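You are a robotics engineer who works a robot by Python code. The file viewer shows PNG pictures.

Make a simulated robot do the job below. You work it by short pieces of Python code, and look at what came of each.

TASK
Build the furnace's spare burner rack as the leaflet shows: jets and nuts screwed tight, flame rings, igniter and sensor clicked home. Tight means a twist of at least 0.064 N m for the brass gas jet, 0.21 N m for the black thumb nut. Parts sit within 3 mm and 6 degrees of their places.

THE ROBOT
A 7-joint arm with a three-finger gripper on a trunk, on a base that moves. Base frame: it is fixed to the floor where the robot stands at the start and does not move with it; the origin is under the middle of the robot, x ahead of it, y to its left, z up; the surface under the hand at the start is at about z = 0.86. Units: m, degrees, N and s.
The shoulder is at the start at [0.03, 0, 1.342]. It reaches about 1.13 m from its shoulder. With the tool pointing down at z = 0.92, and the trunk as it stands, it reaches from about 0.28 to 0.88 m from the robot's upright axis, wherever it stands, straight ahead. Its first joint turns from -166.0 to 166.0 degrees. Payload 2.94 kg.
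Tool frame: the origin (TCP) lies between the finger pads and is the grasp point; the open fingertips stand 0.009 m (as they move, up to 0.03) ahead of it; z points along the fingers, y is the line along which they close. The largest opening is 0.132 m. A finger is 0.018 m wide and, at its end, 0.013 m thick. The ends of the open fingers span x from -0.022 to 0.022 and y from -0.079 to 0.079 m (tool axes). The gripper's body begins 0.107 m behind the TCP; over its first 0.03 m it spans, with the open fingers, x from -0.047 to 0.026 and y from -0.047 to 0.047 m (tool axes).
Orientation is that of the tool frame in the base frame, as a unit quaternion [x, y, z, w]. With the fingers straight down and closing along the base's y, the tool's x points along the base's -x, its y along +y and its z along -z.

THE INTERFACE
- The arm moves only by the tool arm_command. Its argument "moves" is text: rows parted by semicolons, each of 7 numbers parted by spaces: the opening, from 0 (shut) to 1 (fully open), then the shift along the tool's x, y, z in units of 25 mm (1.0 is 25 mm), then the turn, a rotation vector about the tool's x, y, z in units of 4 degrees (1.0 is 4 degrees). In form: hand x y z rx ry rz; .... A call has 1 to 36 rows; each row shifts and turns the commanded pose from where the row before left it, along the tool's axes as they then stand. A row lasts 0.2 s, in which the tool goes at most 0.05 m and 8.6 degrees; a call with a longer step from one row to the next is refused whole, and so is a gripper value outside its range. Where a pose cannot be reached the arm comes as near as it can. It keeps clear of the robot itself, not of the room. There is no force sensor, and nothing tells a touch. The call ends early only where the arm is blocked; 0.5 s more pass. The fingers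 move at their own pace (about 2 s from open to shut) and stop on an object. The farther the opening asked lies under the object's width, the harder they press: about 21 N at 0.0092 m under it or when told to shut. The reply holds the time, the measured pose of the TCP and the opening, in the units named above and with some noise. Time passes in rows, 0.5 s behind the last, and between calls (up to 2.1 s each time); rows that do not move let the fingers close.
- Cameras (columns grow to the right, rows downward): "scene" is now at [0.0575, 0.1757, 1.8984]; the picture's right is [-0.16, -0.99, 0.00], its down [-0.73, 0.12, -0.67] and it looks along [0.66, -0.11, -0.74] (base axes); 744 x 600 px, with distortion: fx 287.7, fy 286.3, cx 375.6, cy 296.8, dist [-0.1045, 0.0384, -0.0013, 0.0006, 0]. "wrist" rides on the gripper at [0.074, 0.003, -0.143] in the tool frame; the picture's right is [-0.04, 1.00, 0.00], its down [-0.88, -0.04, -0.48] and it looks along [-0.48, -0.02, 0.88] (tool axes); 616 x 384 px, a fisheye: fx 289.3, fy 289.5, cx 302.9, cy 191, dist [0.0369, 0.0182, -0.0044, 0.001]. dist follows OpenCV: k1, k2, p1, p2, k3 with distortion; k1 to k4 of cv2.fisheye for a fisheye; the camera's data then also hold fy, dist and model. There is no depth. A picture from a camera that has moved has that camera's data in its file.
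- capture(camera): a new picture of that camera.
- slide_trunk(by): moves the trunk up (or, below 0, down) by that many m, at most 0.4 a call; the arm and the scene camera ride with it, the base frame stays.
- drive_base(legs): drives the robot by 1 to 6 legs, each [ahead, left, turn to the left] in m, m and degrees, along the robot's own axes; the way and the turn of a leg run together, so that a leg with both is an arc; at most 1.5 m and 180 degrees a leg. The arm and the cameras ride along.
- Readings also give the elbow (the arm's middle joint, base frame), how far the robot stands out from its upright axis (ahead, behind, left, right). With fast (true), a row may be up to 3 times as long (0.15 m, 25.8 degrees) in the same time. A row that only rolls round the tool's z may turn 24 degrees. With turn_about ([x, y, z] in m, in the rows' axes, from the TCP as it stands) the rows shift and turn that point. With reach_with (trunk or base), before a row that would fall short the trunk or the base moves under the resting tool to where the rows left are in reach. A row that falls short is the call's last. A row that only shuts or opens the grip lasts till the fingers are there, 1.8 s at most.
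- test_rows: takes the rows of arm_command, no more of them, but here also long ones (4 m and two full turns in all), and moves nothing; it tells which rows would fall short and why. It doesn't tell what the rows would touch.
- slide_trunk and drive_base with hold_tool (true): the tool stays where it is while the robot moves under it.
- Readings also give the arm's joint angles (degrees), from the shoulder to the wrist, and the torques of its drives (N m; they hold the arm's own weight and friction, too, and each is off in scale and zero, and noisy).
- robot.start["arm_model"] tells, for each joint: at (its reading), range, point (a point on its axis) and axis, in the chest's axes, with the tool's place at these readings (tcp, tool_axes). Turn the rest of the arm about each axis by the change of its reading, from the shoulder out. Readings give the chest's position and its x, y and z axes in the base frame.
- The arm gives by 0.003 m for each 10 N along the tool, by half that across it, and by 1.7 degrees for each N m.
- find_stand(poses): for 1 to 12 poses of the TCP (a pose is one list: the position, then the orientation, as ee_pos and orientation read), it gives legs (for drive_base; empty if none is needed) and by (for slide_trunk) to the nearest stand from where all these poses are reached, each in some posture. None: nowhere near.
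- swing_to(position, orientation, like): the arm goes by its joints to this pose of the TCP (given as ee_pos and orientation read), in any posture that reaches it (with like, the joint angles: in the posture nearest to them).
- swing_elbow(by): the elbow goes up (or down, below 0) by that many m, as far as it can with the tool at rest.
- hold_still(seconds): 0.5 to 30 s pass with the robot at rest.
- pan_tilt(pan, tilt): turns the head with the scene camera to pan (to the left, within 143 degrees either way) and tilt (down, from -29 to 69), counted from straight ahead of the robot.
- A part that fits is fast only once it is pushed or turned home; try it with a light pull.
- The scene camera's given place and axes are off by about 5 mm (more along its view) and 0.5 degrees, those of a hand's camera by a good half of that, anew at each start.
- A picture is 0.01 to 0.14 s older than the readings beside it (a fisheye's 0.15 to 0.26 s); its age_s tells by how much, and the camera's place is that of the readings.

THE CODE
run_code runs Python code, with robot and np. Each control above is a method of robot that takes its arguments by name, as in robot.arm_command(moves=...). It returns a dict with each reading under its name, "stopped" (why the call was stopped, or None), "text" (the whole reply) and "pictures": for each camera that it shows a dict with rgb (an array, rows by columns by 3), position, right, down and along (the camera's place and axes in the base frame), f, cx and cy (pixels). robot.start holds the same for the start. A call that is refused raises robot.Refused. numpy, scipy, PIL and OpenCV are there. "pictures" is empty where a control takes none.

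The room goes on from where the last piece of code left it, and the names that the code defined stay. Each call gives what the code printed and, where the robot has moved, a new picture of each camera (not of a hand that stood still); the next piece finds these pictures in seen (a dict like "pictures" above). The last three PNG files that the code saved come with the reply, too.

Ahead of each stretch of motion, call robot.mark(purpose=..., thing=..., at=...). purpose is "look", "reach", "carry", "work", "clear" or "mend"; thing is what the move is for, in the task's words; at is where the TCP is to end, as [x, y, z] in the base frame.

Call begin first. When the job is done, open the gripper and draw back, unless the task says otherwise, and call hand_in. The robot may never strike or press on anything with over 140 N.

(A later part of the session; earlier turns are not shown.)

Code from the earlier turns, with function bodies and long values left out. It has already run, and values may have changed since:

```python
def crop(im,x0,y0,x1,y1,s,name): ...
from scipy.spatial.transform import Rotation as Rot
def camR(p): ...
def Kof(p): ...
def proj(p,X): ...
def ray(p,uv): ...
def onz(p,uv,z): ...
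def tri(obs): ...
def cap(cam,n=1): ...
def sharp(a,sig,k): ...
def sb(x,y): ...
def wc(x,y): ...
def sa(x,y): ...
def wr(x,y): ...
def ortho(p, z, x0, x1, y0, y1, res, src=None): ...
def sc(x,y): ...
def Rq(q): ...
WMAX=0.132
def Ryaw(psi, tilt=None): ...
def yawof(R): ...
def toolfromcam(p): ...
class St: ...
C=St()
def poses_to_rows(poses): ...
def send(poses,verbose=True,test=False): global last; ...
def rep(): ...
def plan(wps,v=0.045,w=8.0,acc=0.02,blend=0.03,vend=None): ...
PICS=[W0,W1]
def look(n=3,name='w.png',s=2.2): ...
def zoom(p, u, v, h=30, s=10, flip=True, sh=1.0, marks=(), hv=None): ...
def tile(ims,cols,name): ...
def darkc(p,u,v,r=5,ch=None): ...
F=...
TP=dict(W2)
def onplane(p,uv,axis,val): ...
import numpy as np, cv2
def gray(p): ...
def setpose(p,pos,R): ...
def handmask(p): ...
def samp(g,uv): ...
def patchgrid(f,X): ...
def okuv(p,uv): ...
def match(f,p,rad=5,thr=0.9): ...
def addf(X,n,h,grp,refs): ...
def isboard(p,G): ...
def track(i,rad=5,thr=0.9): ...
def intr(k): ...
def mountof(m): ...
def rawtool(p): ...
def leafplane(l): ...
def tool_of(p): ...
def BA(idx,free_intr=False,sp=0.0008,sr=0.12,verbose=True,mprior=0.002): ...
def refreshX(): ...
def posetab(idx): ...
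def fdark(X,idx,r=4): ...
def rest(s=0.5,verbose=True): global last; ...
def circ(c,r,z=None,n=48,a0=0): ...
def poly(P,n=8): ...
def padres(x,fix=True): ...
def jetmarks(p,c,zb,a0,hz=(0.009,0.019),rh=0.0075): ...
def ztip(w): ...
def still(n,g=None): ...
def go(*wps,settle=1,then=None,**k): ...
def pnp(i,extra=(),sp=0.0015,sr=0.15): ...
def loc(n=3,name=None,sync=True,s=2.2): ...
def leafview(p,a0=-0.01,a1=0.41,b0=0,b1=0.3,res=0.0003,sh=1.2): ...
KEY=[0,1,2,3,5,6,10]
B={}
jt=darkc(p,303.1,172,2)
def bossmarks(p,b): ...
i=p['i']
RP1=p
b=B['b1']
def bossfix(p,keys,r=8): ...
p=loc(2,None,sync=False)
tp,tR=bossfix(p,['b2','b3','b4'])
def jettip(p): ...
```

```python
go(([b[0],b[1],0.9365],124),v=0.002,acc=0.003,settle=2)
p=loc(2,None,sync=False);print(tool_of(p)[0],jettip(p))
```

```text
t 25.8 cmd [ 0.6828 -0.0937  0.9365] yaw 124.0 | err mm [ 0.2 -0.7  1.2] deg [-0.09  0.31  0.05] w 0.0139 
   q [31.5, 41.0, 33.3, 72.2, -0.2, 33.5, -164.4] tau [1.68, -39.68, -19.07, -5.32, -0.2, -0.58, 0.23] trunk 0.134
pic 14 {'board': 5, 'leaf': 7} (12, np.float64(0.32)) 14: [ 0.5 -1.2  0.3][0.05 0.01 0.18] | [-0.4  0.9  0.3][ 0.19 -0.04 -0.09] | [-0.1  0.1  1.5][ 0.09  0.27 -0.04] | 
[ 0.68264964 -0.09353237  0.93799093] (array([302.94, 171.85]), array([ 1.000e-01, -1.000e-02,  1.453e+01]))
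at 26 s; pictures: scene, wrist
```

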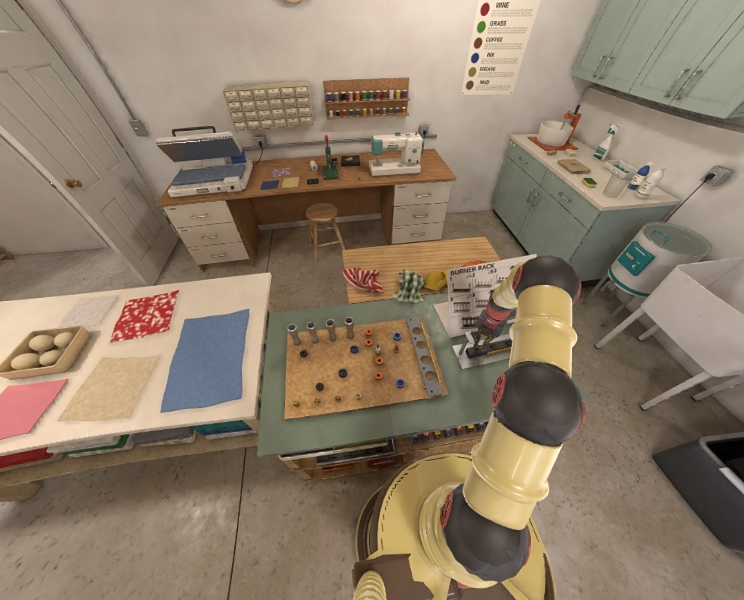

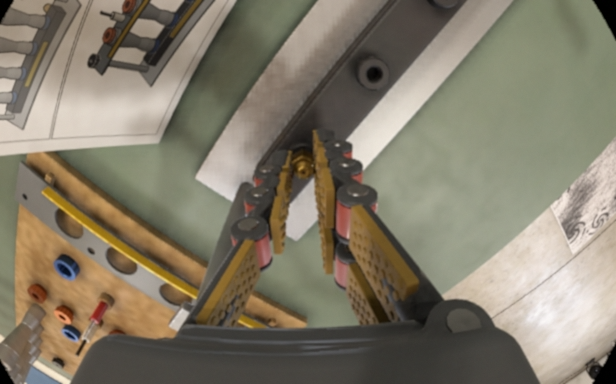

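```python
def rollrows(deg,step=20,g=None):
    n=max(1,int(np.ceil(abs(deg)/step)));gg=C.g if g is None else g/WMAX
    return [(C.p.copy(),C.R@Rot.from_euler('z',deg*(k+1)/n,degrees=True).as_matrix(),gg) for k in range(n)]
def roll(deg,step=20,settle=1,g=None):
    ps=rollrows(deg,step,g);return send(ps+[ps[-1]]*settle)
roll(90,15)
p=loc(2,None,sync=False);print(tool_of(p)[0],jettip(p))
tile([zoom(p,303,152,40,11,marks=bossmarks(p,b))],1,'a.png')
```

```text
t 27.4 cmd [ 0.6828 -0.0937  0.9365] yaw 34.0 | err mm [ 0.1 -0.   1.4] deg [-0.03  0.11 -0.03] w 0.0139 
   q [31.5, 40.7, 33.6, 72.3, 0.1, 33.0, -74.8] tau [3.63, -38.68, -17.3, -2.69, -0.65, 0.5, 0.23] trunk 0.134
pic 15 {} (0, None) 15: [-0. -0.  0.][ 0. -0. -0.] | [ 0.5  0.7 -0.9][-0.05 -0.1  -0.06] | [0.6 0.7 0.5][-0.08  0.01 -0.09] | 
[ 0.68340748 -0.09298345  0.93703523] (array([302.94, 172.22]), array([ 1.000e-01, -1.000e-02,  1.401e+01]))
at 27 s; pictures: scene, wrist, a.png
```

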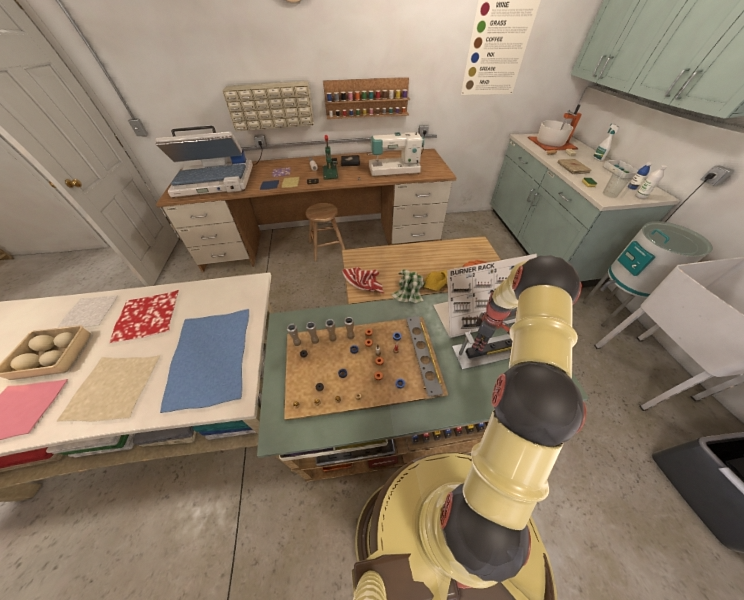

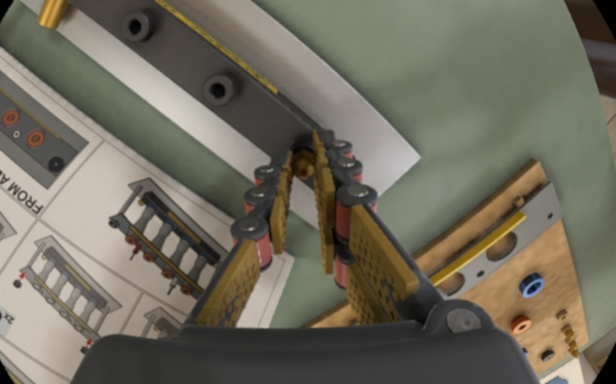

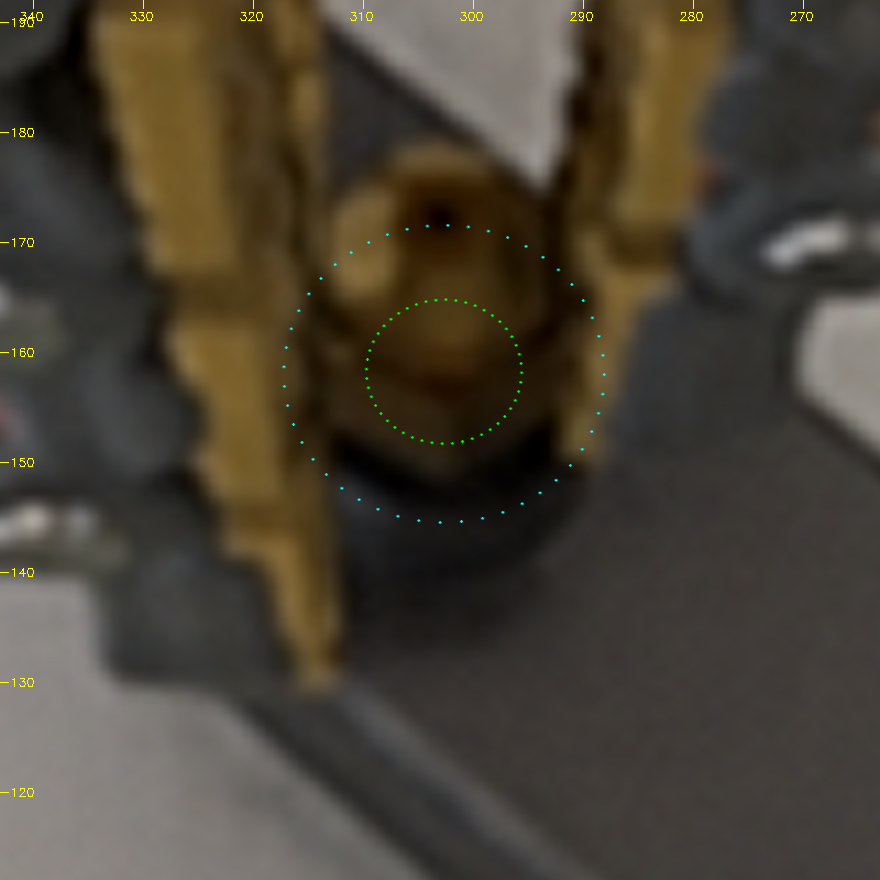

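```python
i=p['i'];print(track(i,14,0.85),pnp(i,sr=2,sp=0.005),track(i,3,0.85),pnp(i,sr=2,sp=0.005));posetab([i]);print(tool_of(p)[0])
rest()
p=loc(2,None,sync=False);print(tool_of(p)[0],jettip(p))
```

```text
{'board': 5, 'leaf': 8} (13, np.float64(0.36)) {'board': 8, 'leaf': 17} (25, np.float64(0.27))
15: [-0.2 -0.3  0.7][ 0.05 -0.12  3.83] | [ 0.3  0.4 -0.1][ 0.   -0.22  3.77] | [0.4 0.4 1.3][-0.03 -0.11  3.74] | 
[ 0.68318245 -0.09330596  0.93776946]
t 27.9 cmd [ 0.6828 -0.0937  0.9365] yaw 34.0 | err mm [ 0.  -0.   1.4] deg [-0.14  0.08 -0.06] w 0.0139 
   q [31.5, 40.7, 33.6, 72.4, 0.2, 33.0, -74.8] tau [3.35, -39.74, -17.65, -2.83, -0.41, 0.39, 0.09] trunk 0.134
pic 16 {'board': 11, 'leaf': 15} (26, np.float64(0.24)) 16: [ 0.  -0.5  0.8][-0.04 -0.11  0.06] | [ 0.5  0.2 -0.1][ 0.02 -0.24 -0.  ] | [0.5 0.2 1.3][-0.12 -0.17 -0.07] | 
[ 0.68331355 -0.0934742   0.93783752] (array([302.88, 172.3 ]), array([ 0.1 , -0.04, 13.9 ]))
at 28 s; pictures: scene, wrist
```

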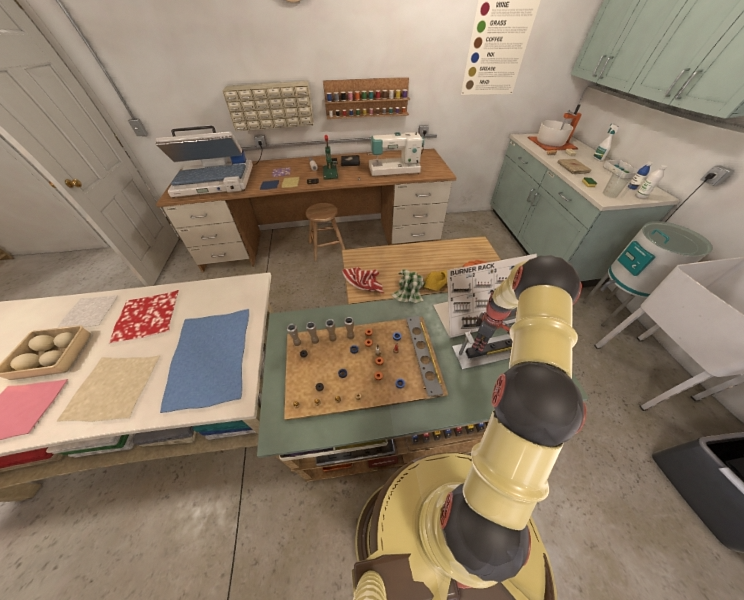

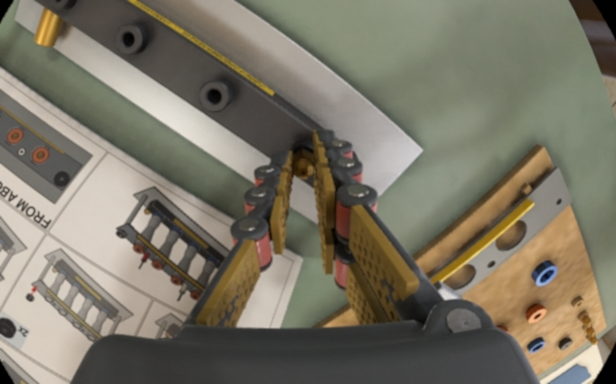

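```python
def ease(deg,step=22):
    # roll increments with a soft start and end
    s=np.sign(deg);a=abs(deg)
    if a<=30: inc=[a*.4,a*.4,a*.2]
    else:
        n=int(np.ceil((a-22)/step));inc=[10]+[(a-22)/n]*n+[9,3]
    return s*np.cumsum(inc)
def rollrows(deg,step=22,g=None):
    gg=C.g if g is None else g/WMAX
    return [(C.p.copy(),C.R@Rot.from_euler('z',a,degrees=True).as_matrix(),gg) for a in ease(deg,step)]
def roll(deg,step=22,settle=3,g=None):
    ps=rollrows(deg,step,g);return send(ps+[ps[-1]]*settle)
roll(120,17)
p=loc(2,None,sync=False);print(tool_of(p)[0],jettip(p))
tile([zoom(p,303,152,40,11,marks=bossmarks(p,b))],1,'a.png')
```

```text
t 30.4 cmd [ 0.6828 -0.0937  0.9365] yaw -86.0 | err mm [-0.4 -2.9  0.7] deg [-0.16 -0.01 -0.35] w 0.0139 
   q [31.5, 40.6, 33.7, 72.3, -0.2, 32.9, 46.0] tau [-3.51, -39.88, -16.78, -1.88, 0.76, 1.06, 0.26] trunk 0.134
pic 17 {'leaf': 14} (14, np.float64(0.25)) 17: [0.7 0.7 0.9][-0.05 -0.    0.06] | [ 1.   2.4 -0. ][-0.06  0.19 -0.24] | [ 0.6 -0.5  0.7][-0.22  0.18 -0.59] | 
[ 0.68335043 -0.09415334  0.93716782] (array([302.75, 172.47]), array([ 0.1 , -0.12, 13.67]))
at 30 s; pictures: scene, wrist, a.png
```

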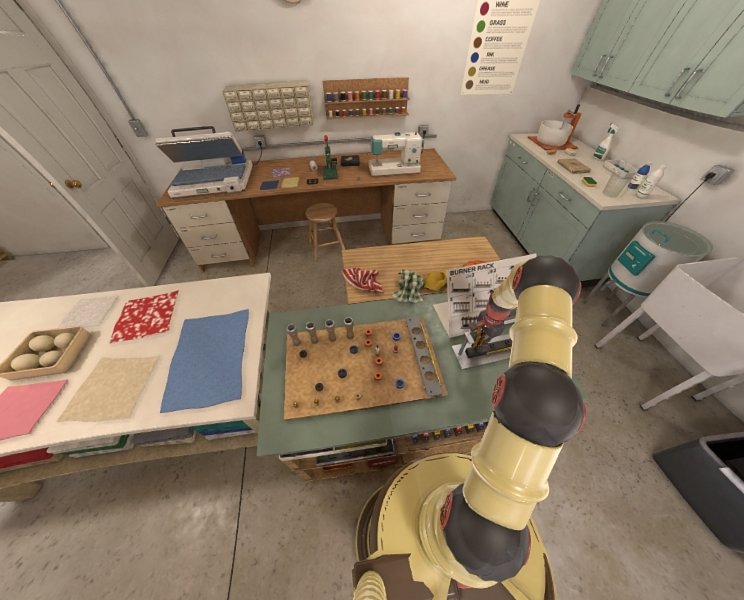

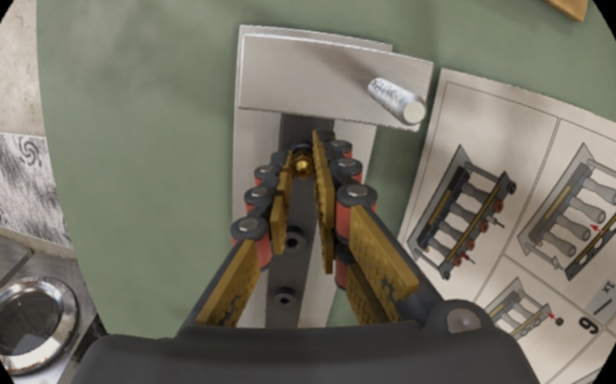

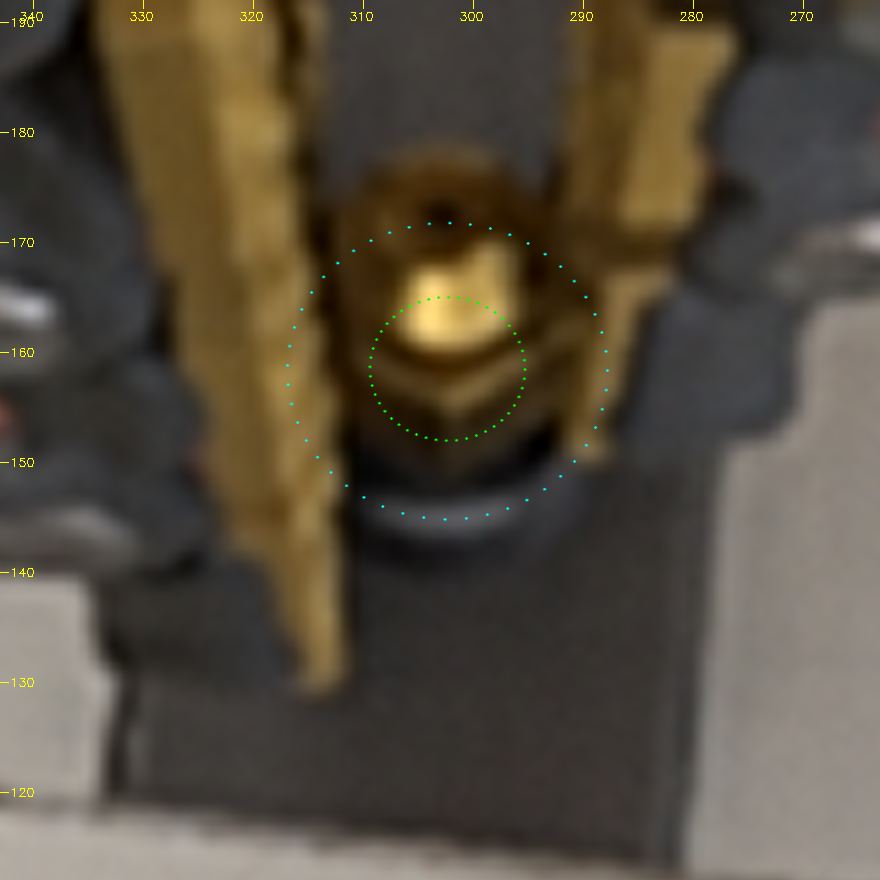

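```python
roll(120,17)
p=loc(2,None,sync=False);print(tool_of(p)[0],jettip(p))
tile([zoom(p,303,152,40,11,marks=bossmarks(p,b))],1,'a.png')
```

```text
t 32.9 cmd [ 0.6828 -0.0937  0.9365] yaw 154.0 | err mm [-1.1 -0.8  1.4] deg [ 0.24  0.53 -0.35] w 0.0139 
   q [31.4, 41.0, 33.6, 71.9, -0.4, 33.8, 166.1] tau [-2.54, -40.51, -18.02, -4.33, 0.63, -0.01, -0.01] trunk 0.134
pic 18 {'board': 24} (24, np.float64(0.23)) 18: [ 1.2 -1.2  1.3][-0.05  0.02  0.05] | [ 1.1  0.8 -1. ][-0.07 -0.05  0.1 ] | [-0.  -0.   0.4][ 0.17  0.49 -0.25] | 
[ 0.68275745 -0.09368423  0.93694434] (array([303.1 , 172.26]), array([ 0.1 ,  0.08, 13.95]))
at 33 s; pictures: scene, wrist, a.png
```

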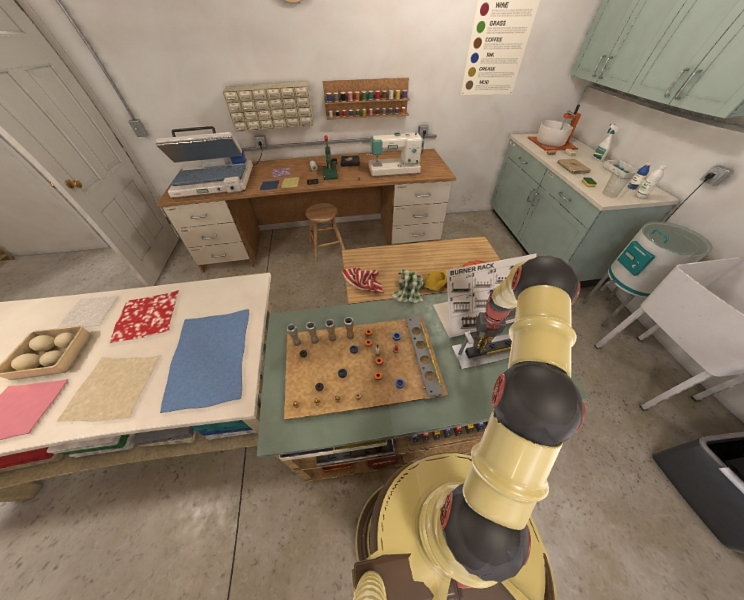

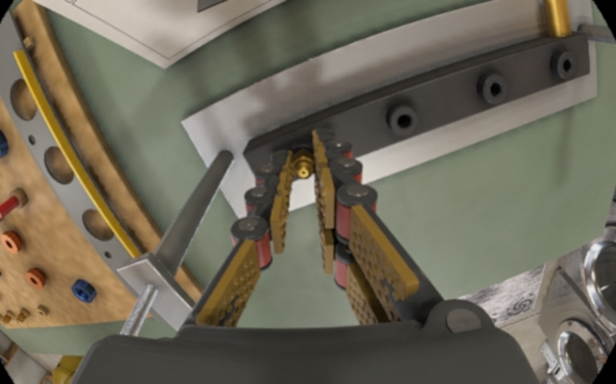

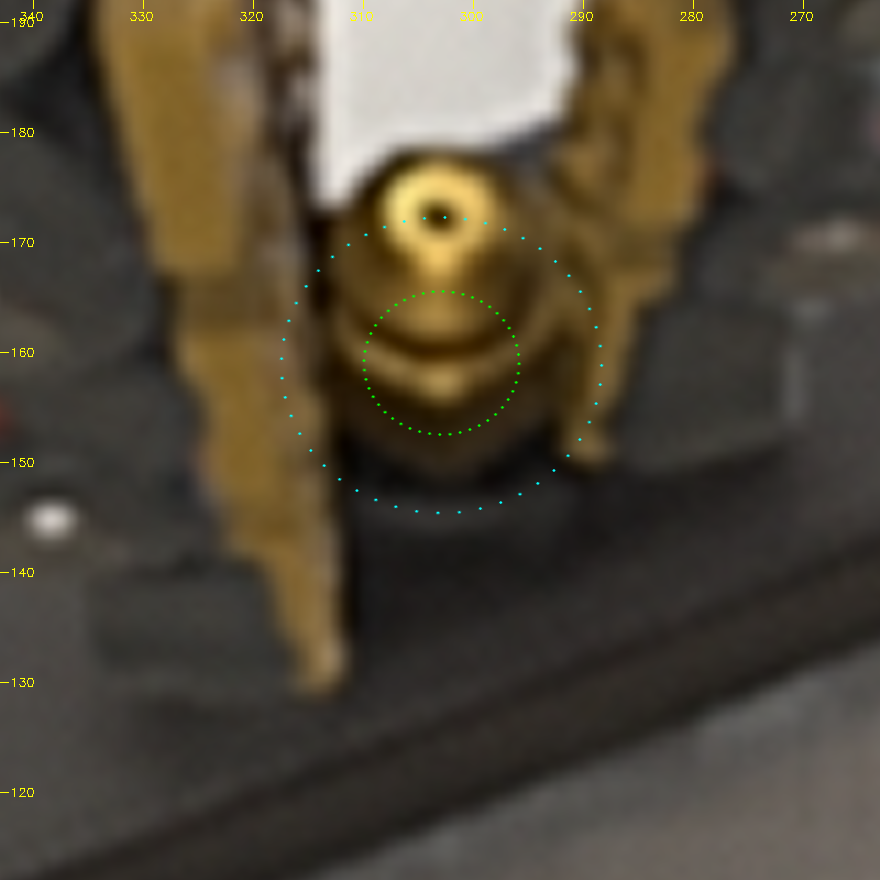

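```python
def dz(d,n=2,settle=3,g=None):
    gg=C.g if g is None else g/WMAX
    ps=[(C.p+np.array([0,0,d*(k+1)/n]),C.R.copy(),gg) for k in range(n)]
    return send(ps+[ps[-1]]*settle)
dz(0.003)
p=loc(2,None,sync=False);print(tool_of(p)[0],jettip(p))
```

```text
t 34.0 cmd [ 0.6828 -0.0937  0.9395] yaw 154.0 | err mm [-1.1 -0.8 -1.5] deg [ 0.24  0.53 -0.35] w 0.0139 
   q [31.3, 40.7, 33.7, 72.1, -0.5, 33.7, 166.1] tau [-2.47, -46.16, -19.87, -4.34, 0.7, 0.31, 0.21] trunk 0.134
pic 19 {'board': 22} (22, np.float64(0.2)) 19: [ 1.  -1.4  1.6][-0.04 -0.    0.  ] | [ 1.   0.6 -0.8][-0.05 -0.02  0.07] | [-0.1 -0.2 -2.3][ 0.19  0.51 -0.28] | 
[ 0.68266587 -0.09390705  0.93722026] (array([303.18, 172.32]), array([ 0.1 ,  0.13, 13.86]))
at 34 s; pictures: scene, wrist
```

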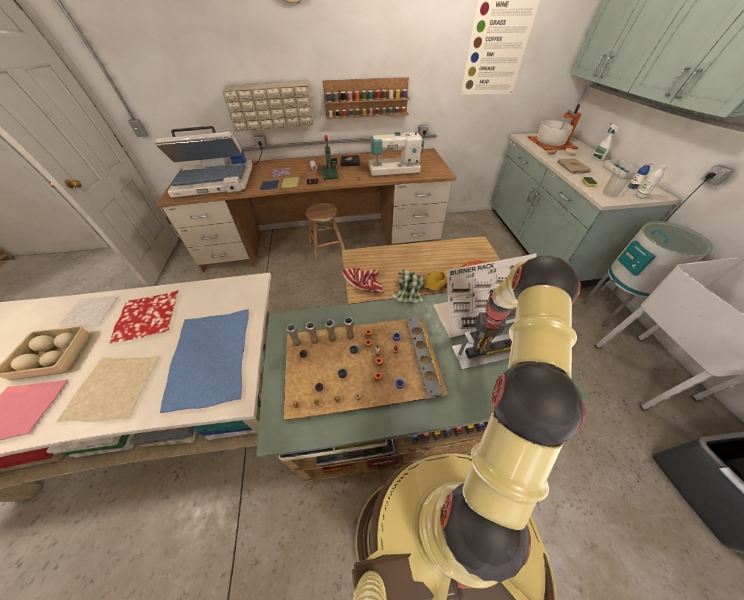

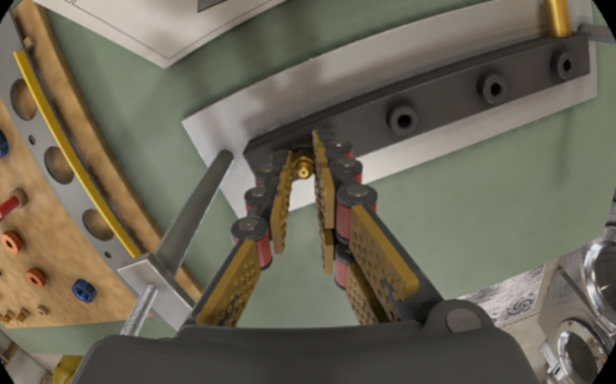

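```python
class Seq:
    def __init__(s): s.p,s.R,s.g=C.p.copy(),C.R.copy(),C.g;s.ps=[]
    def add(s,n=1): s.ps+=[(s.p.copy(),s.R.copy(),s.g)]*n;return s
    def grip(s,w): s.g=w/WMAX;return s.add()
    def dz(s,d,n=1):
        for k in range(n): s.p=s.p+np.array([0,0,d/n]);s.add()
        return s
    def roll(s,deg,step=23):
        R0=s.R.copy()
        for a in ease(deg,step): s.R=R0@Rot.from_euler('z',a,degrees=True).as_matrix();s.add()
        return s
    def path(s,wps,**k):
        sv=(C.p,C.R,C.g);C.p,C.R,C.g=s.p,s.R,s.g
        try: ps=plan(wps,**k)
        finally: C.p,C.R,C.g=sv
        s.ps+=ps;s.p,s.R,s.g=ps[-1][0].copy(),ps[-1][1].copy(),ps[-1][2];return s
    def run(s,settle=0,**k): return send(s.ps+[s.ps[-1]]*settle,**k)
Seq().dz(-0.003).grip(0.024).roll(-300).grip(0.008).run()
Seq().roll(60).run()
```

```text
t 39.3 cmd [ 0.6828 -0.0937  0.9365] yaw 94.0 | err mm [-0.7 -0.4  0.9] deg [-0.01  0.16 -0.27] w 0.0139 
   q [31.5, 40.8, 33.6, 72.1, 0.0, 33.4, -134.4] tau [0.27, -42.32, -19.5, -4.09, 0.03, 0.32, 0.16] trunk 0.134
t 40.6 cmd [ 0.6828 -0.0937  0.9365] yaw 34.0 | err mm [-0.2 -0.8  0.7] deg [ 0.25 -0.04 -0.28] w 0.0139 
   q [31.6, 40.7, 33.7, 72.2, 0.5, 33.2, -74.9] tau [0.83, -41.55, -18.23, -3.48, 0.18, 1.0, 0.09] trunk 0.134
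at 41 s; pictures: scene, wrist
```

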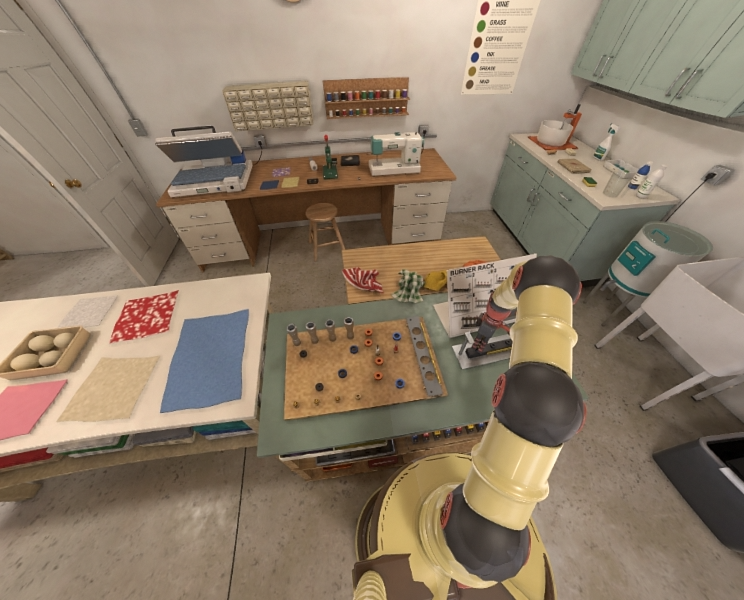

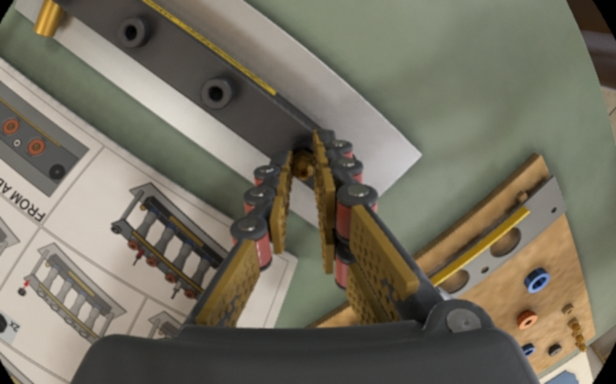

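```python
tot=390
for a in (50,50,50,45,45):
    r=Seq().roll(a).run();tot+=a
    print('  total',tot)
    if r['width']>0.0143 or r['joint torques'][6]>0.33 or r['joint torques'][6]<-0.05: break
p=loc(2,None,sync=False);print(tool_of(p)[0],jettip(p))
tile([zoom(p,303,152,40,11)],1,'a.png')
```

```text
t 41.9 cmd [ 0.6828 -0.0937  0.9365] yaw -16.0 | err mm [-0.5 -1.2  1.2] deg [-0.24 -0.08 -0.21] w 0.0139 
   q [31.6, 40.4, 34.0, 72.4, 0.1, 32.6, -24.7] tau [2.75, -41.14, -17.33, -2.45, -0.28, 1.3, 0.03] trunk 0.134
  total 440
t 43.1 cmd [ 0.6828 -0.0937  0.9365] yaw -66.0 | err mm [-0.9 -1.5  1. ] deg [-0.25  0.03 -0.17] w 0.0139 
   q [31.4, 40.4, 34.0, 72.3, -0.3, 32.8, 25.9] tau [-1.15, -43.66, -18.44, -3.01, 0.34, 1.2, 0.2] trunk 0.134
  total 490
t 44.4 cmd [ 0.6828 -0.0937  0.9365] yaw -116.0 | err mm [ 0.  -1.8  1.9] deg [-0.53  0.21 -0.24] w 0.0139 
   q [31.3, 40.5, 34.0, 72.2, -0.8, 32.9, 76.5] tau [-2.9, -42.48, -18.95, -3.71, 0.85, 0.88, 0.22] trunk 0.134
  total 540
t 45.5 cmd [ 0.6828 -0.0937  0.9365] yaw -161.0 | err mm [-0.2 -1.5  1.7] deg [-0.06  0.34  0.  ] w 0.0139 
   q [31.5, 40.8, 33.9, 71.9, -0.4, 33.4, 120.7] tau [0.13, -42.79, -19.41, -4.16, 0.19, 0.4, 0.15] trunk 0.134
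  total 585
t 46.6 cmd [ 0.6828 -0.0937  0.9365] yaw 154.0 | err mm [-0.6 -0.   0.3] deg [-0.01  0.47 -0.02] w 0.0139 
   q [31.4, 40.8, 33.9, 71.8, -0.4, 33.6, 165.8] tau [0.36, -41.45, -19.18, -4.64, 0.24, 0.25, 0.08] trunk 0.134
  total 630
pic 20 {} (0, None) 20: [ 0. -0. -0.][-0. -0.  0.] | [-0.1  1.  -2.1][ 0.15 -0.09 -0.18] | [-0.7  1.  -1.8][ 0.14  0.39 -0.2 ] | 
[ 0.68212683 -0.09269973  0.93472778] (array([302.99, 173.27]), array([ 0.1 ,  0.02, 12.53]))
at 47 s; pictures: scene, wrist, a.png
```

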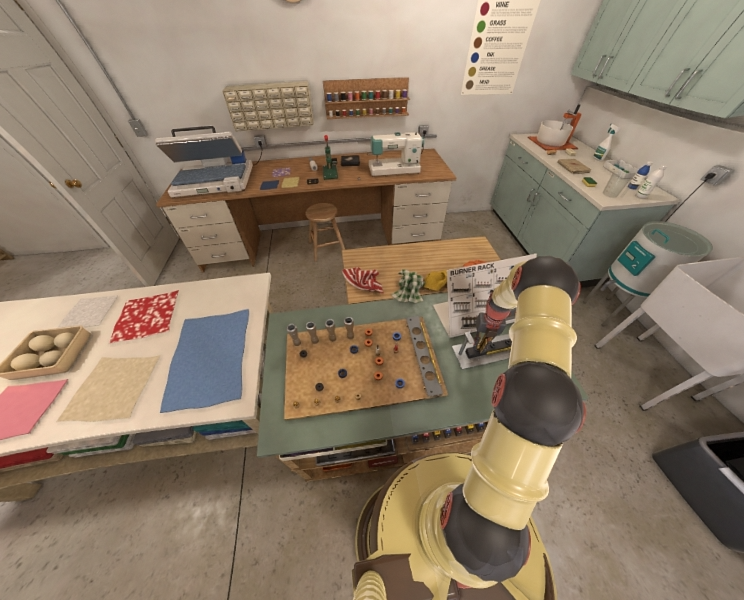

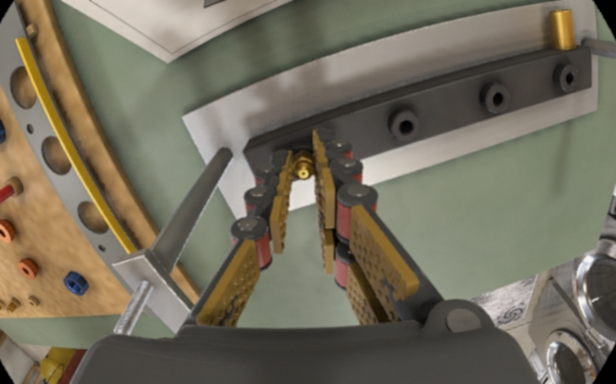

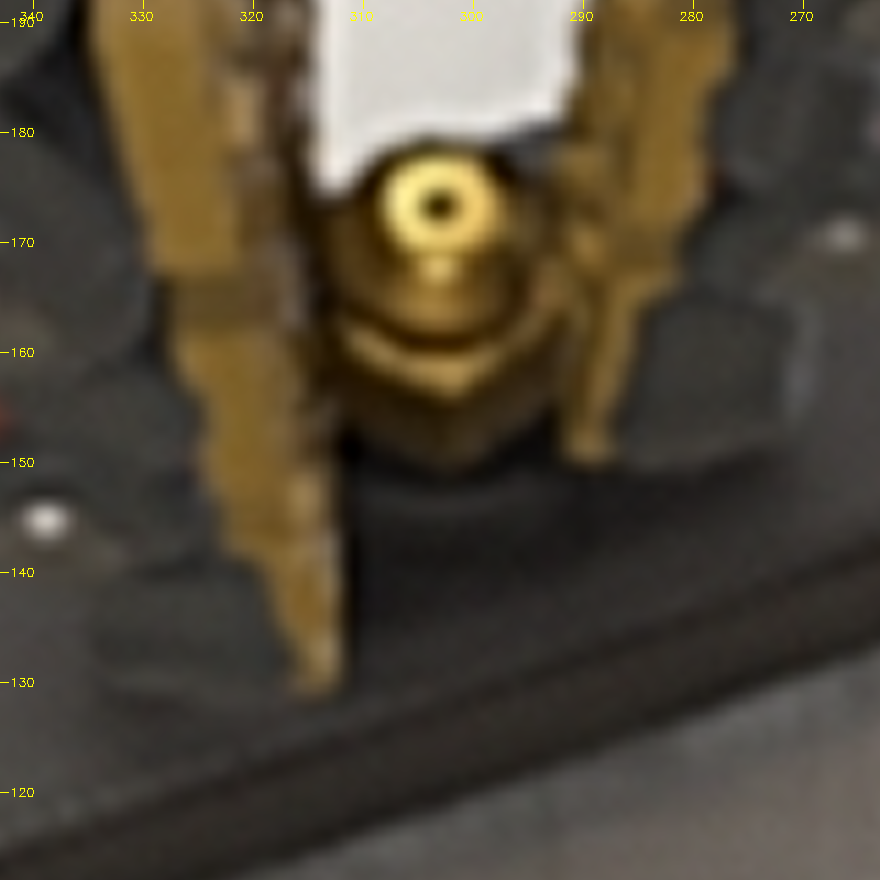

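```python
def refit(p):
    i=p['i'];track(i,14,0.85);pnp(i,sr=2,sp=0.005);c=track(i,3,0.85);print(c,pnp(i,sr=2,sp=0.005));posetab([i]);return tool_of(p)
print(refit(p)[0])
for j in (11,12,13,14,16,17,18,19,20):
    q_=PICS[j];u=darkc(q_,303.2,172.4,3);r_=ray(q_,u)[0];o=q_['position']
    t=((b-o)[:2]@r_[:2])/(r_[:2]@r_[:2]);X=o+t*r_
    print(j,tool_of(q_)[0].round(4),'tip on boss axis',X.round(4),'raw z',rawtool(q_)[0][0][2].round(4),rawtool(q_)[1][0][2])
```

```text
{'board': 26} (26, np.float64(0.21))
20: [ 1.3 -2.   2.3][ 0.23 -0.11  2.48] | [ 1.2 -1.   0.3][ 0.37 -0.19  2.29] | [ 0.6 -1.1  0.6][0.36 0.28 2.28] | 
[ 0.68339262 -0.09474347  0.93706366]
11 [ 0.6815 -0.092   0.9736] tip on boss axis [ 0.6825 -0.0939  0.9635] raw z 0.9735 0.9734
12 [ 0.6833 -0.0939  0.9469] tip on boss axis [ 0.6829 -0.0936  0.9308] raw z 0.9455 0.9476
13 [ 0.6831 -0.0934  0.9404] tip on boss axis [ 0.683  -0.0935  0.9256] raw z 0.9401 0.94
14 [ 0.6826 -0.0935  0.938 ] tip on boss axis [ 0.6827 -0.0937  0.9238] raw z 0.9377 0.9377
16 [ 0.6833 -0.0935  0.9378] tip on boss axis [ 0.6829 -0.0938  0.925 ] raw z 0.937 0.9379
17 [ 0.6834 -0.0942  0.9372] tip on boss axis [ 0.6832 -0.0937  0.9245] raw z 0.9363 0.9372
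18 [ 0.6828 -0.0937  0.9369] tip on boss axis [ 0.6827 -0.0938  0.9231] raw z 0.9357 0.9379
19 [ 0.6827 -0.0939  0.9372] tip on boss axis [ 0.6826 -0.094   0.9234] raw z 0.9356 0.938
20 [ 0.6834 -0.0947  0.9371] tip on boss axis [ 0.6825 -0.0943  0.9224] raw z 0.9347 0.9368
at 47 s; pictures: none, as the robot has not moved
```

```python
Seq().grip(0.024).roll(-300).dz(-0.0005).grip(0.008).run()
for a in (50,50,50,50,50,50):
    r=Seq().roll(a).run();tot+=a
    print('  total',tot)
    if r['width']>0.0143 or r['joint torques'][6]>0.33 or r['joint torques'][6]<-0.05: break
p=loc(2,None,sync=False);print(refit(p)[0],jettip(p))
tile([zoom(p,303,152,40,11)],1,'a.png')
```

```text
t 52.1 cmd [ 0.6828 -0.0937  0.936 ] yaw 94.0 | err mm [-0.1  0.3  0.9] deg [-0.01  0.32  0.13] w 0.0139 
   q [31.5, 40.8, 33.8, 72.0, 0.0, 33.4, -134.7] tau [2.47, -41.73, -18.91, -3.76, -0.35, 0.62, 0.24] trunk 0.134
t 53.5 cmd [ 0.6828 -0.0937  0.936 ] yaw 44.0 | err mm [-0.2 -0.7  0.8] deg [ 0.36  0.02 -0.46] w 0.0139 
   q [31.6, 40.8, 33.9, 72.0, 0.5, 33.3, -84.6] tau [1.24, -41.54, -18.26, -4.16, -0.05, 0.84, 0.12] trunk 0.134
  total 680
t 54.7 cmd [ 0.6828 -0.0937  0.936 ] yaw -6.0 | err mm [-0.1 -1.2  0.6] deg [ 0.22 -0.13  0.04] w 0.0139 
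   q [31.6, 40.7, 34.0, 72.0, 0.4, 33.1, -35.2] tau [2.83, -41.73, -18.23, -3.4, -0.33, 0.82, 0.19] trunk 0.134
  total 730
t 56.0 cmd [ 0.6828 -0.0937  0.936 ] yaw -56.0 | err mm [-0.5 -1.3 -1.3] deg [ 0.1  -0.05 -0.21] w 0.0139 
   q [31.6, 40.7, 34.0, 72.0, 0.4, 33.0, 15.1] tau [0.79, -41.09, -18.14, -3.19, 0.14, 1.0, 0.16] trunk 0.134
  total 780
t 57.3 cmd [ 0.6828 -0.0937  0.936 ] yaw -106.0 | err mm [-0.9 -1.2 -1.4] deg [-0.16  0.02 -0.26] w 0.0139 
   q [31.5, 40.6, 34.0, 72.2, -0.1, 32.9, 65.7] tau [-1.84, -43.56, -19.56, -3.16, 0.35, 0.86, 0.1] trunk 0.134
  total 830
t 58.7 cmd [ 0.6828 -0.0937  0.936 ] yaw -156.0 | err mm [-1.4 -1.5 -0.5] deg [ 0.02  0.47 -0.46] w 0.0139 
   q [31.4, 40.7, 34.0, 72.0, -0.5, 33.2, 116.3] tau [-1.46, -44.62, -20.01, -4.24, 0.5, 0.59, 0.13] trunk 0.134
  total 880
t 60.0 cmd [ 0.6828 -0.0937  0.936 ] yaw 154.0 | err mm [-1.4 -1.  -0.7] deg [-0.11  0.03 -0.13] w 0.0139 
   q [31.5, 40.5, 34.2, 72.0, -0.1, 32.9, 165.5] tau [0.14, -44.83, -20.77, -4.28, 0.33, 0.35, 0.18] trunk 0.134
  total 930
pic 21 {'board': 22} (22, np.float64(0.37)) 21: [-2.5 -1.9  2.4][0.13 0.07 0.5 ] | [-2.5  0.4  0.5][0.24 0.01 0.47] | [-3.9 -0.6 -0.2][0.12 0.04 0.34] | 
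{'board': 26} (26, np.float64(0.18))
21: [ 1.7 -2.4  3.4][0.04 0.42 1.15] | [ 1.8 -0.2  1.4][0.15 0.35 1.12] | [ 0.4 -1.2  0.7][0.04 0.38 1.  ] | 
[ 0.68319976 -0.09485209  0.93670803] (array([303.07, 173.2 ]), array([ 0.1 ,  0.07, 12.62]))
at 60 s; pictures: scene, wrist, a.png
```

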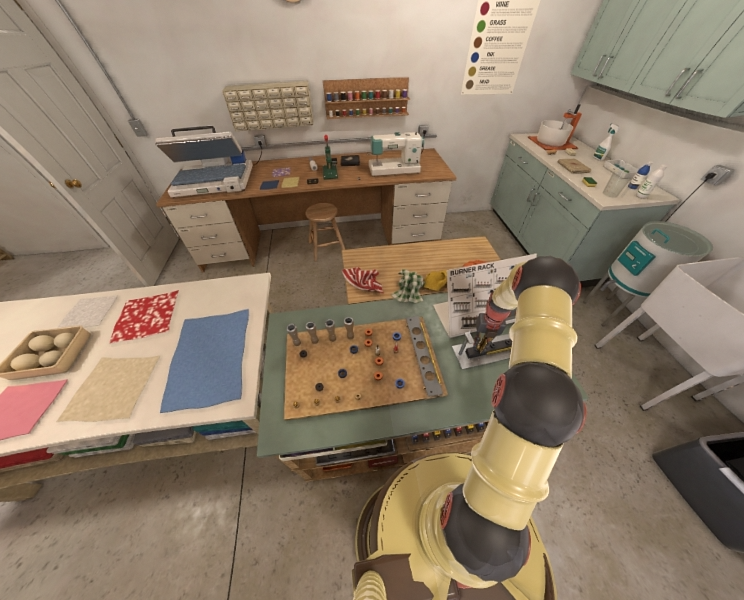

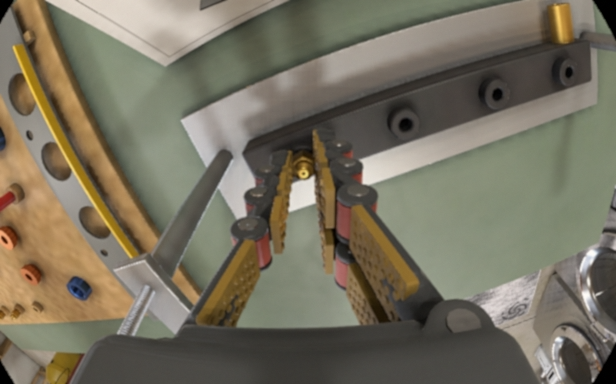

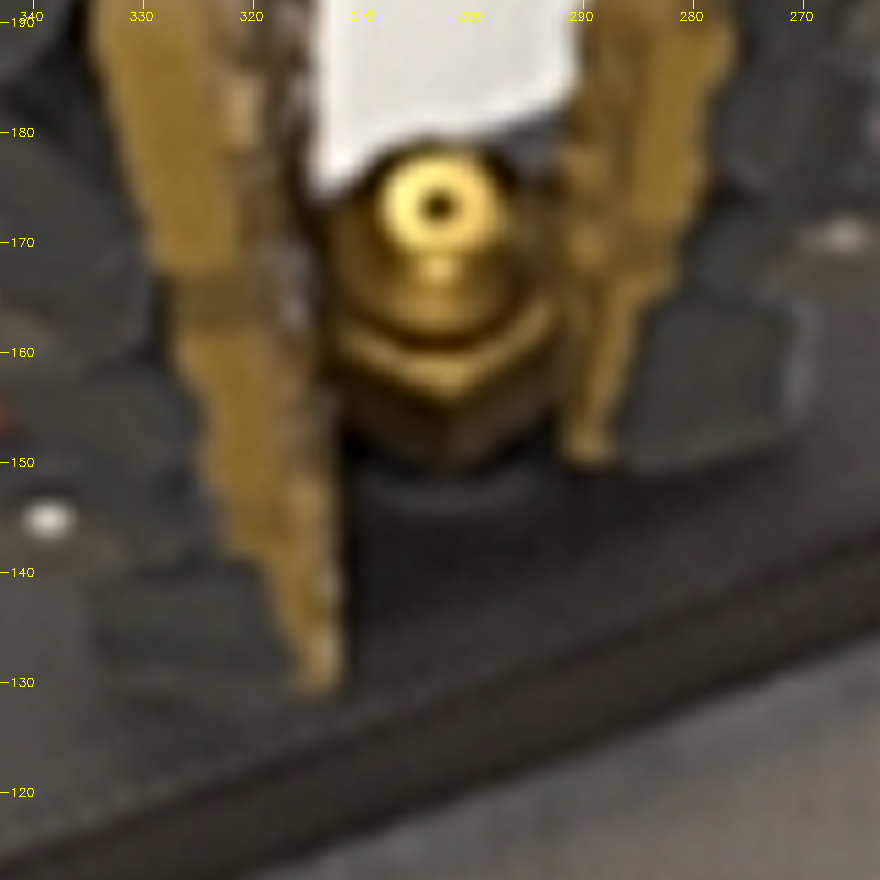

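```python
Seq().grip(0.024).roll(-300).dz(-0.001).grip(0.008).run()
for a in (50,50,50,50,50,50):
    r=Seq().roll(a).run();tot+=a
    print('  total',tot)
    if r['width']>0.0143 or r['joint torques'][6]>0.33 or r['joint torques'][6]<-0.05: break
p=loc(2,None,sync=False);print(refit(p)[0],jettip(p))
tile([zoom(p,303,152,40,11)],1,'a.png')
```

```text
t 65.8 cmd [ 0.6828 -0.0937  0.935 ] yaw 94.0 | err mm [ 0.  -0.2  0.3] deg [ 0.24  0.09 -0.27] w 0.0139 
   q [31.6, 41.0, 33.8, 71.8, 0.4, 33.2, -134.7] tau [-0.23, -42.37, -19.3, -3.49, 0.23, 0.14, 0.15] trunk 0.134
t 67.3 cmd [ 0.6828 -0.0937  0.935 ] yaw 44.0 | err mm [ 0.  -0.3  0.2] deg [-0.09  0.21 -0.06] w 0.0139 
   q [31.5, 41.0, 33.9, 71.8, -0.1, 33.2, -84.5] tau [-0.14, -42.44, -18.67, -3.89, 0.2, 0.36, 0.2] trunk 0.134
  total 980
t 68.6 cmd [ 0.6828 -0.0937  0.935 ] yaw -6.0 | err mm [ 0.  -0.4  0. ] deg [ 0.01  0.23 -0.07] w 0.0139 
   q [31.5, 41.0, 33.8, 71.7, -0.1, 33.4, -34.4] tau [-0.06, -44.67, -20.81, -4.62, 0.35, 0.3, 0.13] trunk 0.134
  total 1030
t 70.0 cmd [ 0.6828 -0.0937  0.935 ] yaw -56.0 | err mm [-0.7 -0.8 -0.4] deg [ 0.06  0.36 -0.21] w 0.0139 
   q [31.4, 40.8, 34.0, 71.9, -0.3, 33.2, 15.9] tau [-2.62, -44.85, -19.9, -4.35, 0.51, 0.47, 0.23] trunk 0.134
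  total 1080
t 71.3 cmd [ 0.6828 -0.0937  0.935 ] yaw -106.0 | err mm [-0.3 -0.3  0.1] deg [ 0.16 -0.02 -0.26] w 0.0139 
   q [31.6, 40.6, 34.1, 72.0, 0.2, 32.9, 65.3] tau [1.09, -43.28, -18.34, -3.38, 0.15, 0.62, 0.28] trunk 0.134
  total 1130
t 72.5 cmd [ 0.6828 -0.0937  0.935 ] yaw -156.0 | err mm [-1.3 -0.   0.4] deg [ 0.36 -0.04  0.13] w 0.0139 
   q [31.6, 40.9, 33.9, 71.8, 0.6, 33.5, 114.6] tau [1.66, -43.27, -19.18, -4.56, 0.05, 0.0, 0.09] trunk 0.134
  total 1180
t 73.8 cmd [ 0.6828 -0.0937  0.935 ] yaw 154.0 | err mm [-0.4 -0.4 -0.5] deg [ 0.3   0.28 -0.49] w 0.0139 
   q [31.6, 40.8, 34.0, 71.8, 0.3, 33.4, 165.4] tau [3.84, -43.17, -18.54, -3.6, -0.44, 0.23, 0.15] trunk 0.134
  total 1230
pic 22 {} (0, None) 22: [0. 0. 0.][-0.  0. -0.] | [ 0.9  2.9 -0.7][ 0.02 -0.14 -0.01] | [ 0.5  2.5 -1.2][ 0.32  0.14 -0.49] | 
{'board': 27} (27, np.float64(0.19))
22: [ 0.5 -2.4  2.4][-0.28  0.17  1.7 ] | [1.5 0.5 1.7][-0.26  0.03  1.69] | [1.1 0.1 1.2][0.04 0.32 1.2 ] | 
[ 0.68387047 -0.09358616  0.93620271] (array([304.74, 173.46]), array([ 0.1 ,  1.05, 12.17]))
at 74 s; pictures: scene, wrist, a.png
```

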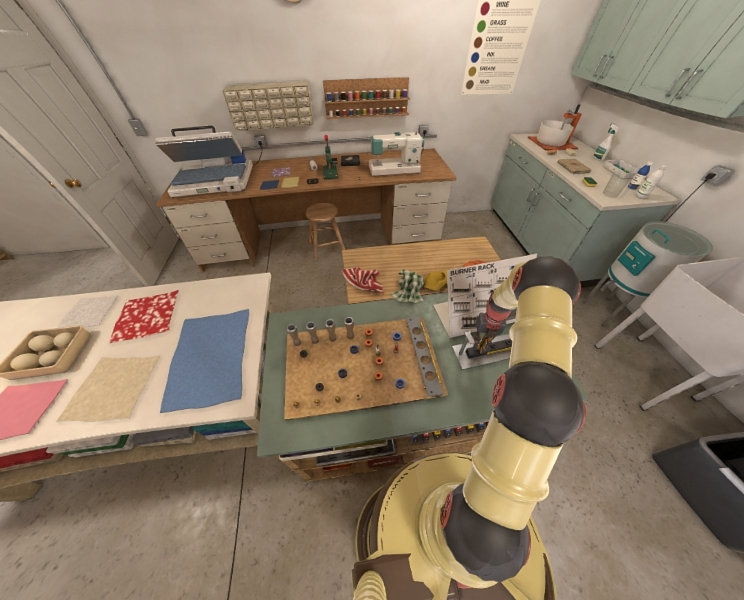

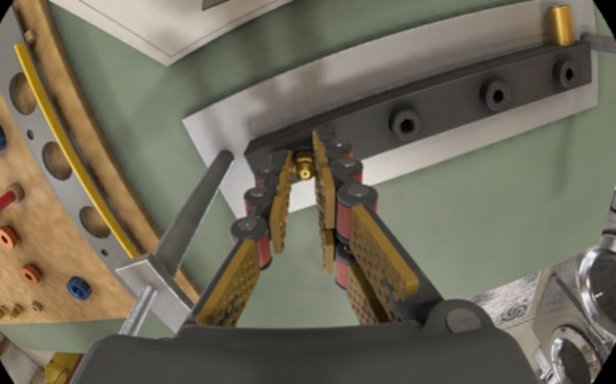

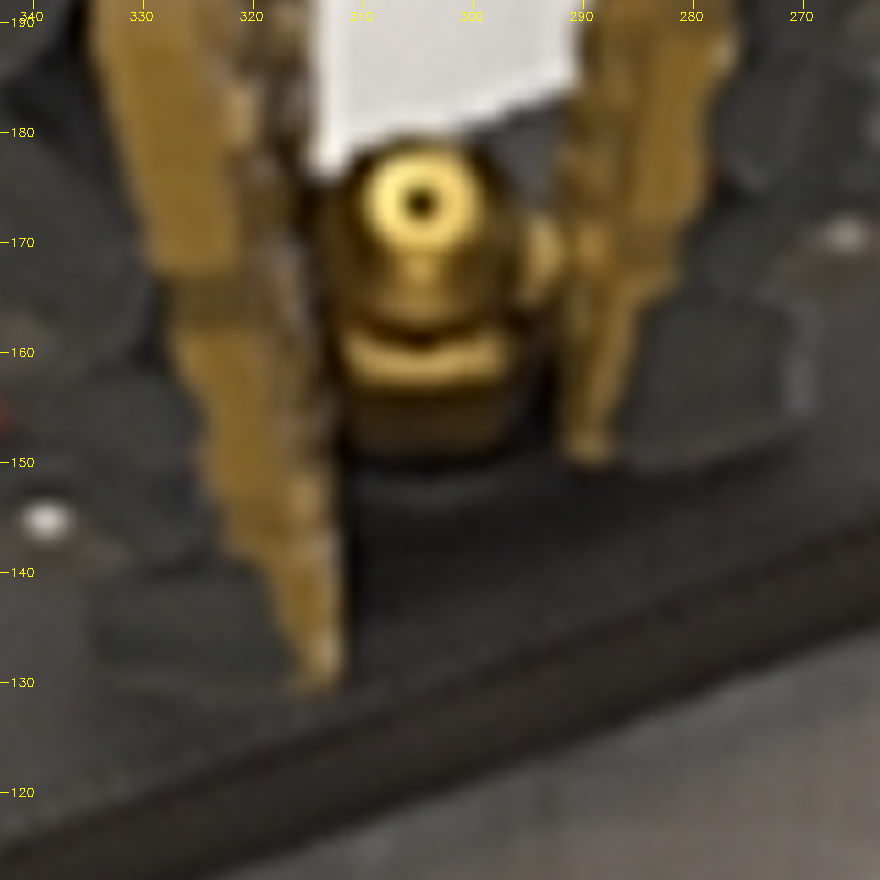

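```python
pa=p
rest(0.5,False);pa=loc(3,None,sync=False)
Seq().grip(0.0).roll(6).run(settle=3)
pb=loc(3,None,sync=False)
tile([zoom(pa,303,162,22,18,sh=1.5),zoom(pb,303,162,22,18,sh=1.5)],2,'a.png')
```

```text
pic 23 {'board': 22} (22, np.float64(0.21)) 23: [-0.1 -2.2  1.6][ 0.01 -0.03  0.05] | [0.9 0.6 0.9][ 0.02 -0.18  0.03] | [0.5 0.2 0.4][ 0.33  0.1  -0.57] | 
t 75.8 cmd [ 0.6828 -0.0937  0.935 ] yaw 148.0 | err mm [-0.2 -0.4 -0.5] deg [ 0.03  0.11 -0.52] w 0.0139 
   q [31.5, 40.8, 34.0, 71.7, 0.0, 33.3, 171.8] tau [3.8, -41.62, -17.93, -3.37, -0.58, 0.17, 0.19] trunk 0.134
pic 24 {'board': 16} (16, np.float64(0.26)) 24: [ 1.1 -0.3  1.3][ 0.03 -0.01  0.06] | [1.  0.5 0.8][ 0.09 -0.05  0.08] | [0.8 0.  0.3][ 0.12  0.06 -0.44] |
at 76 s; pictures: scene, wrist, a.png
```

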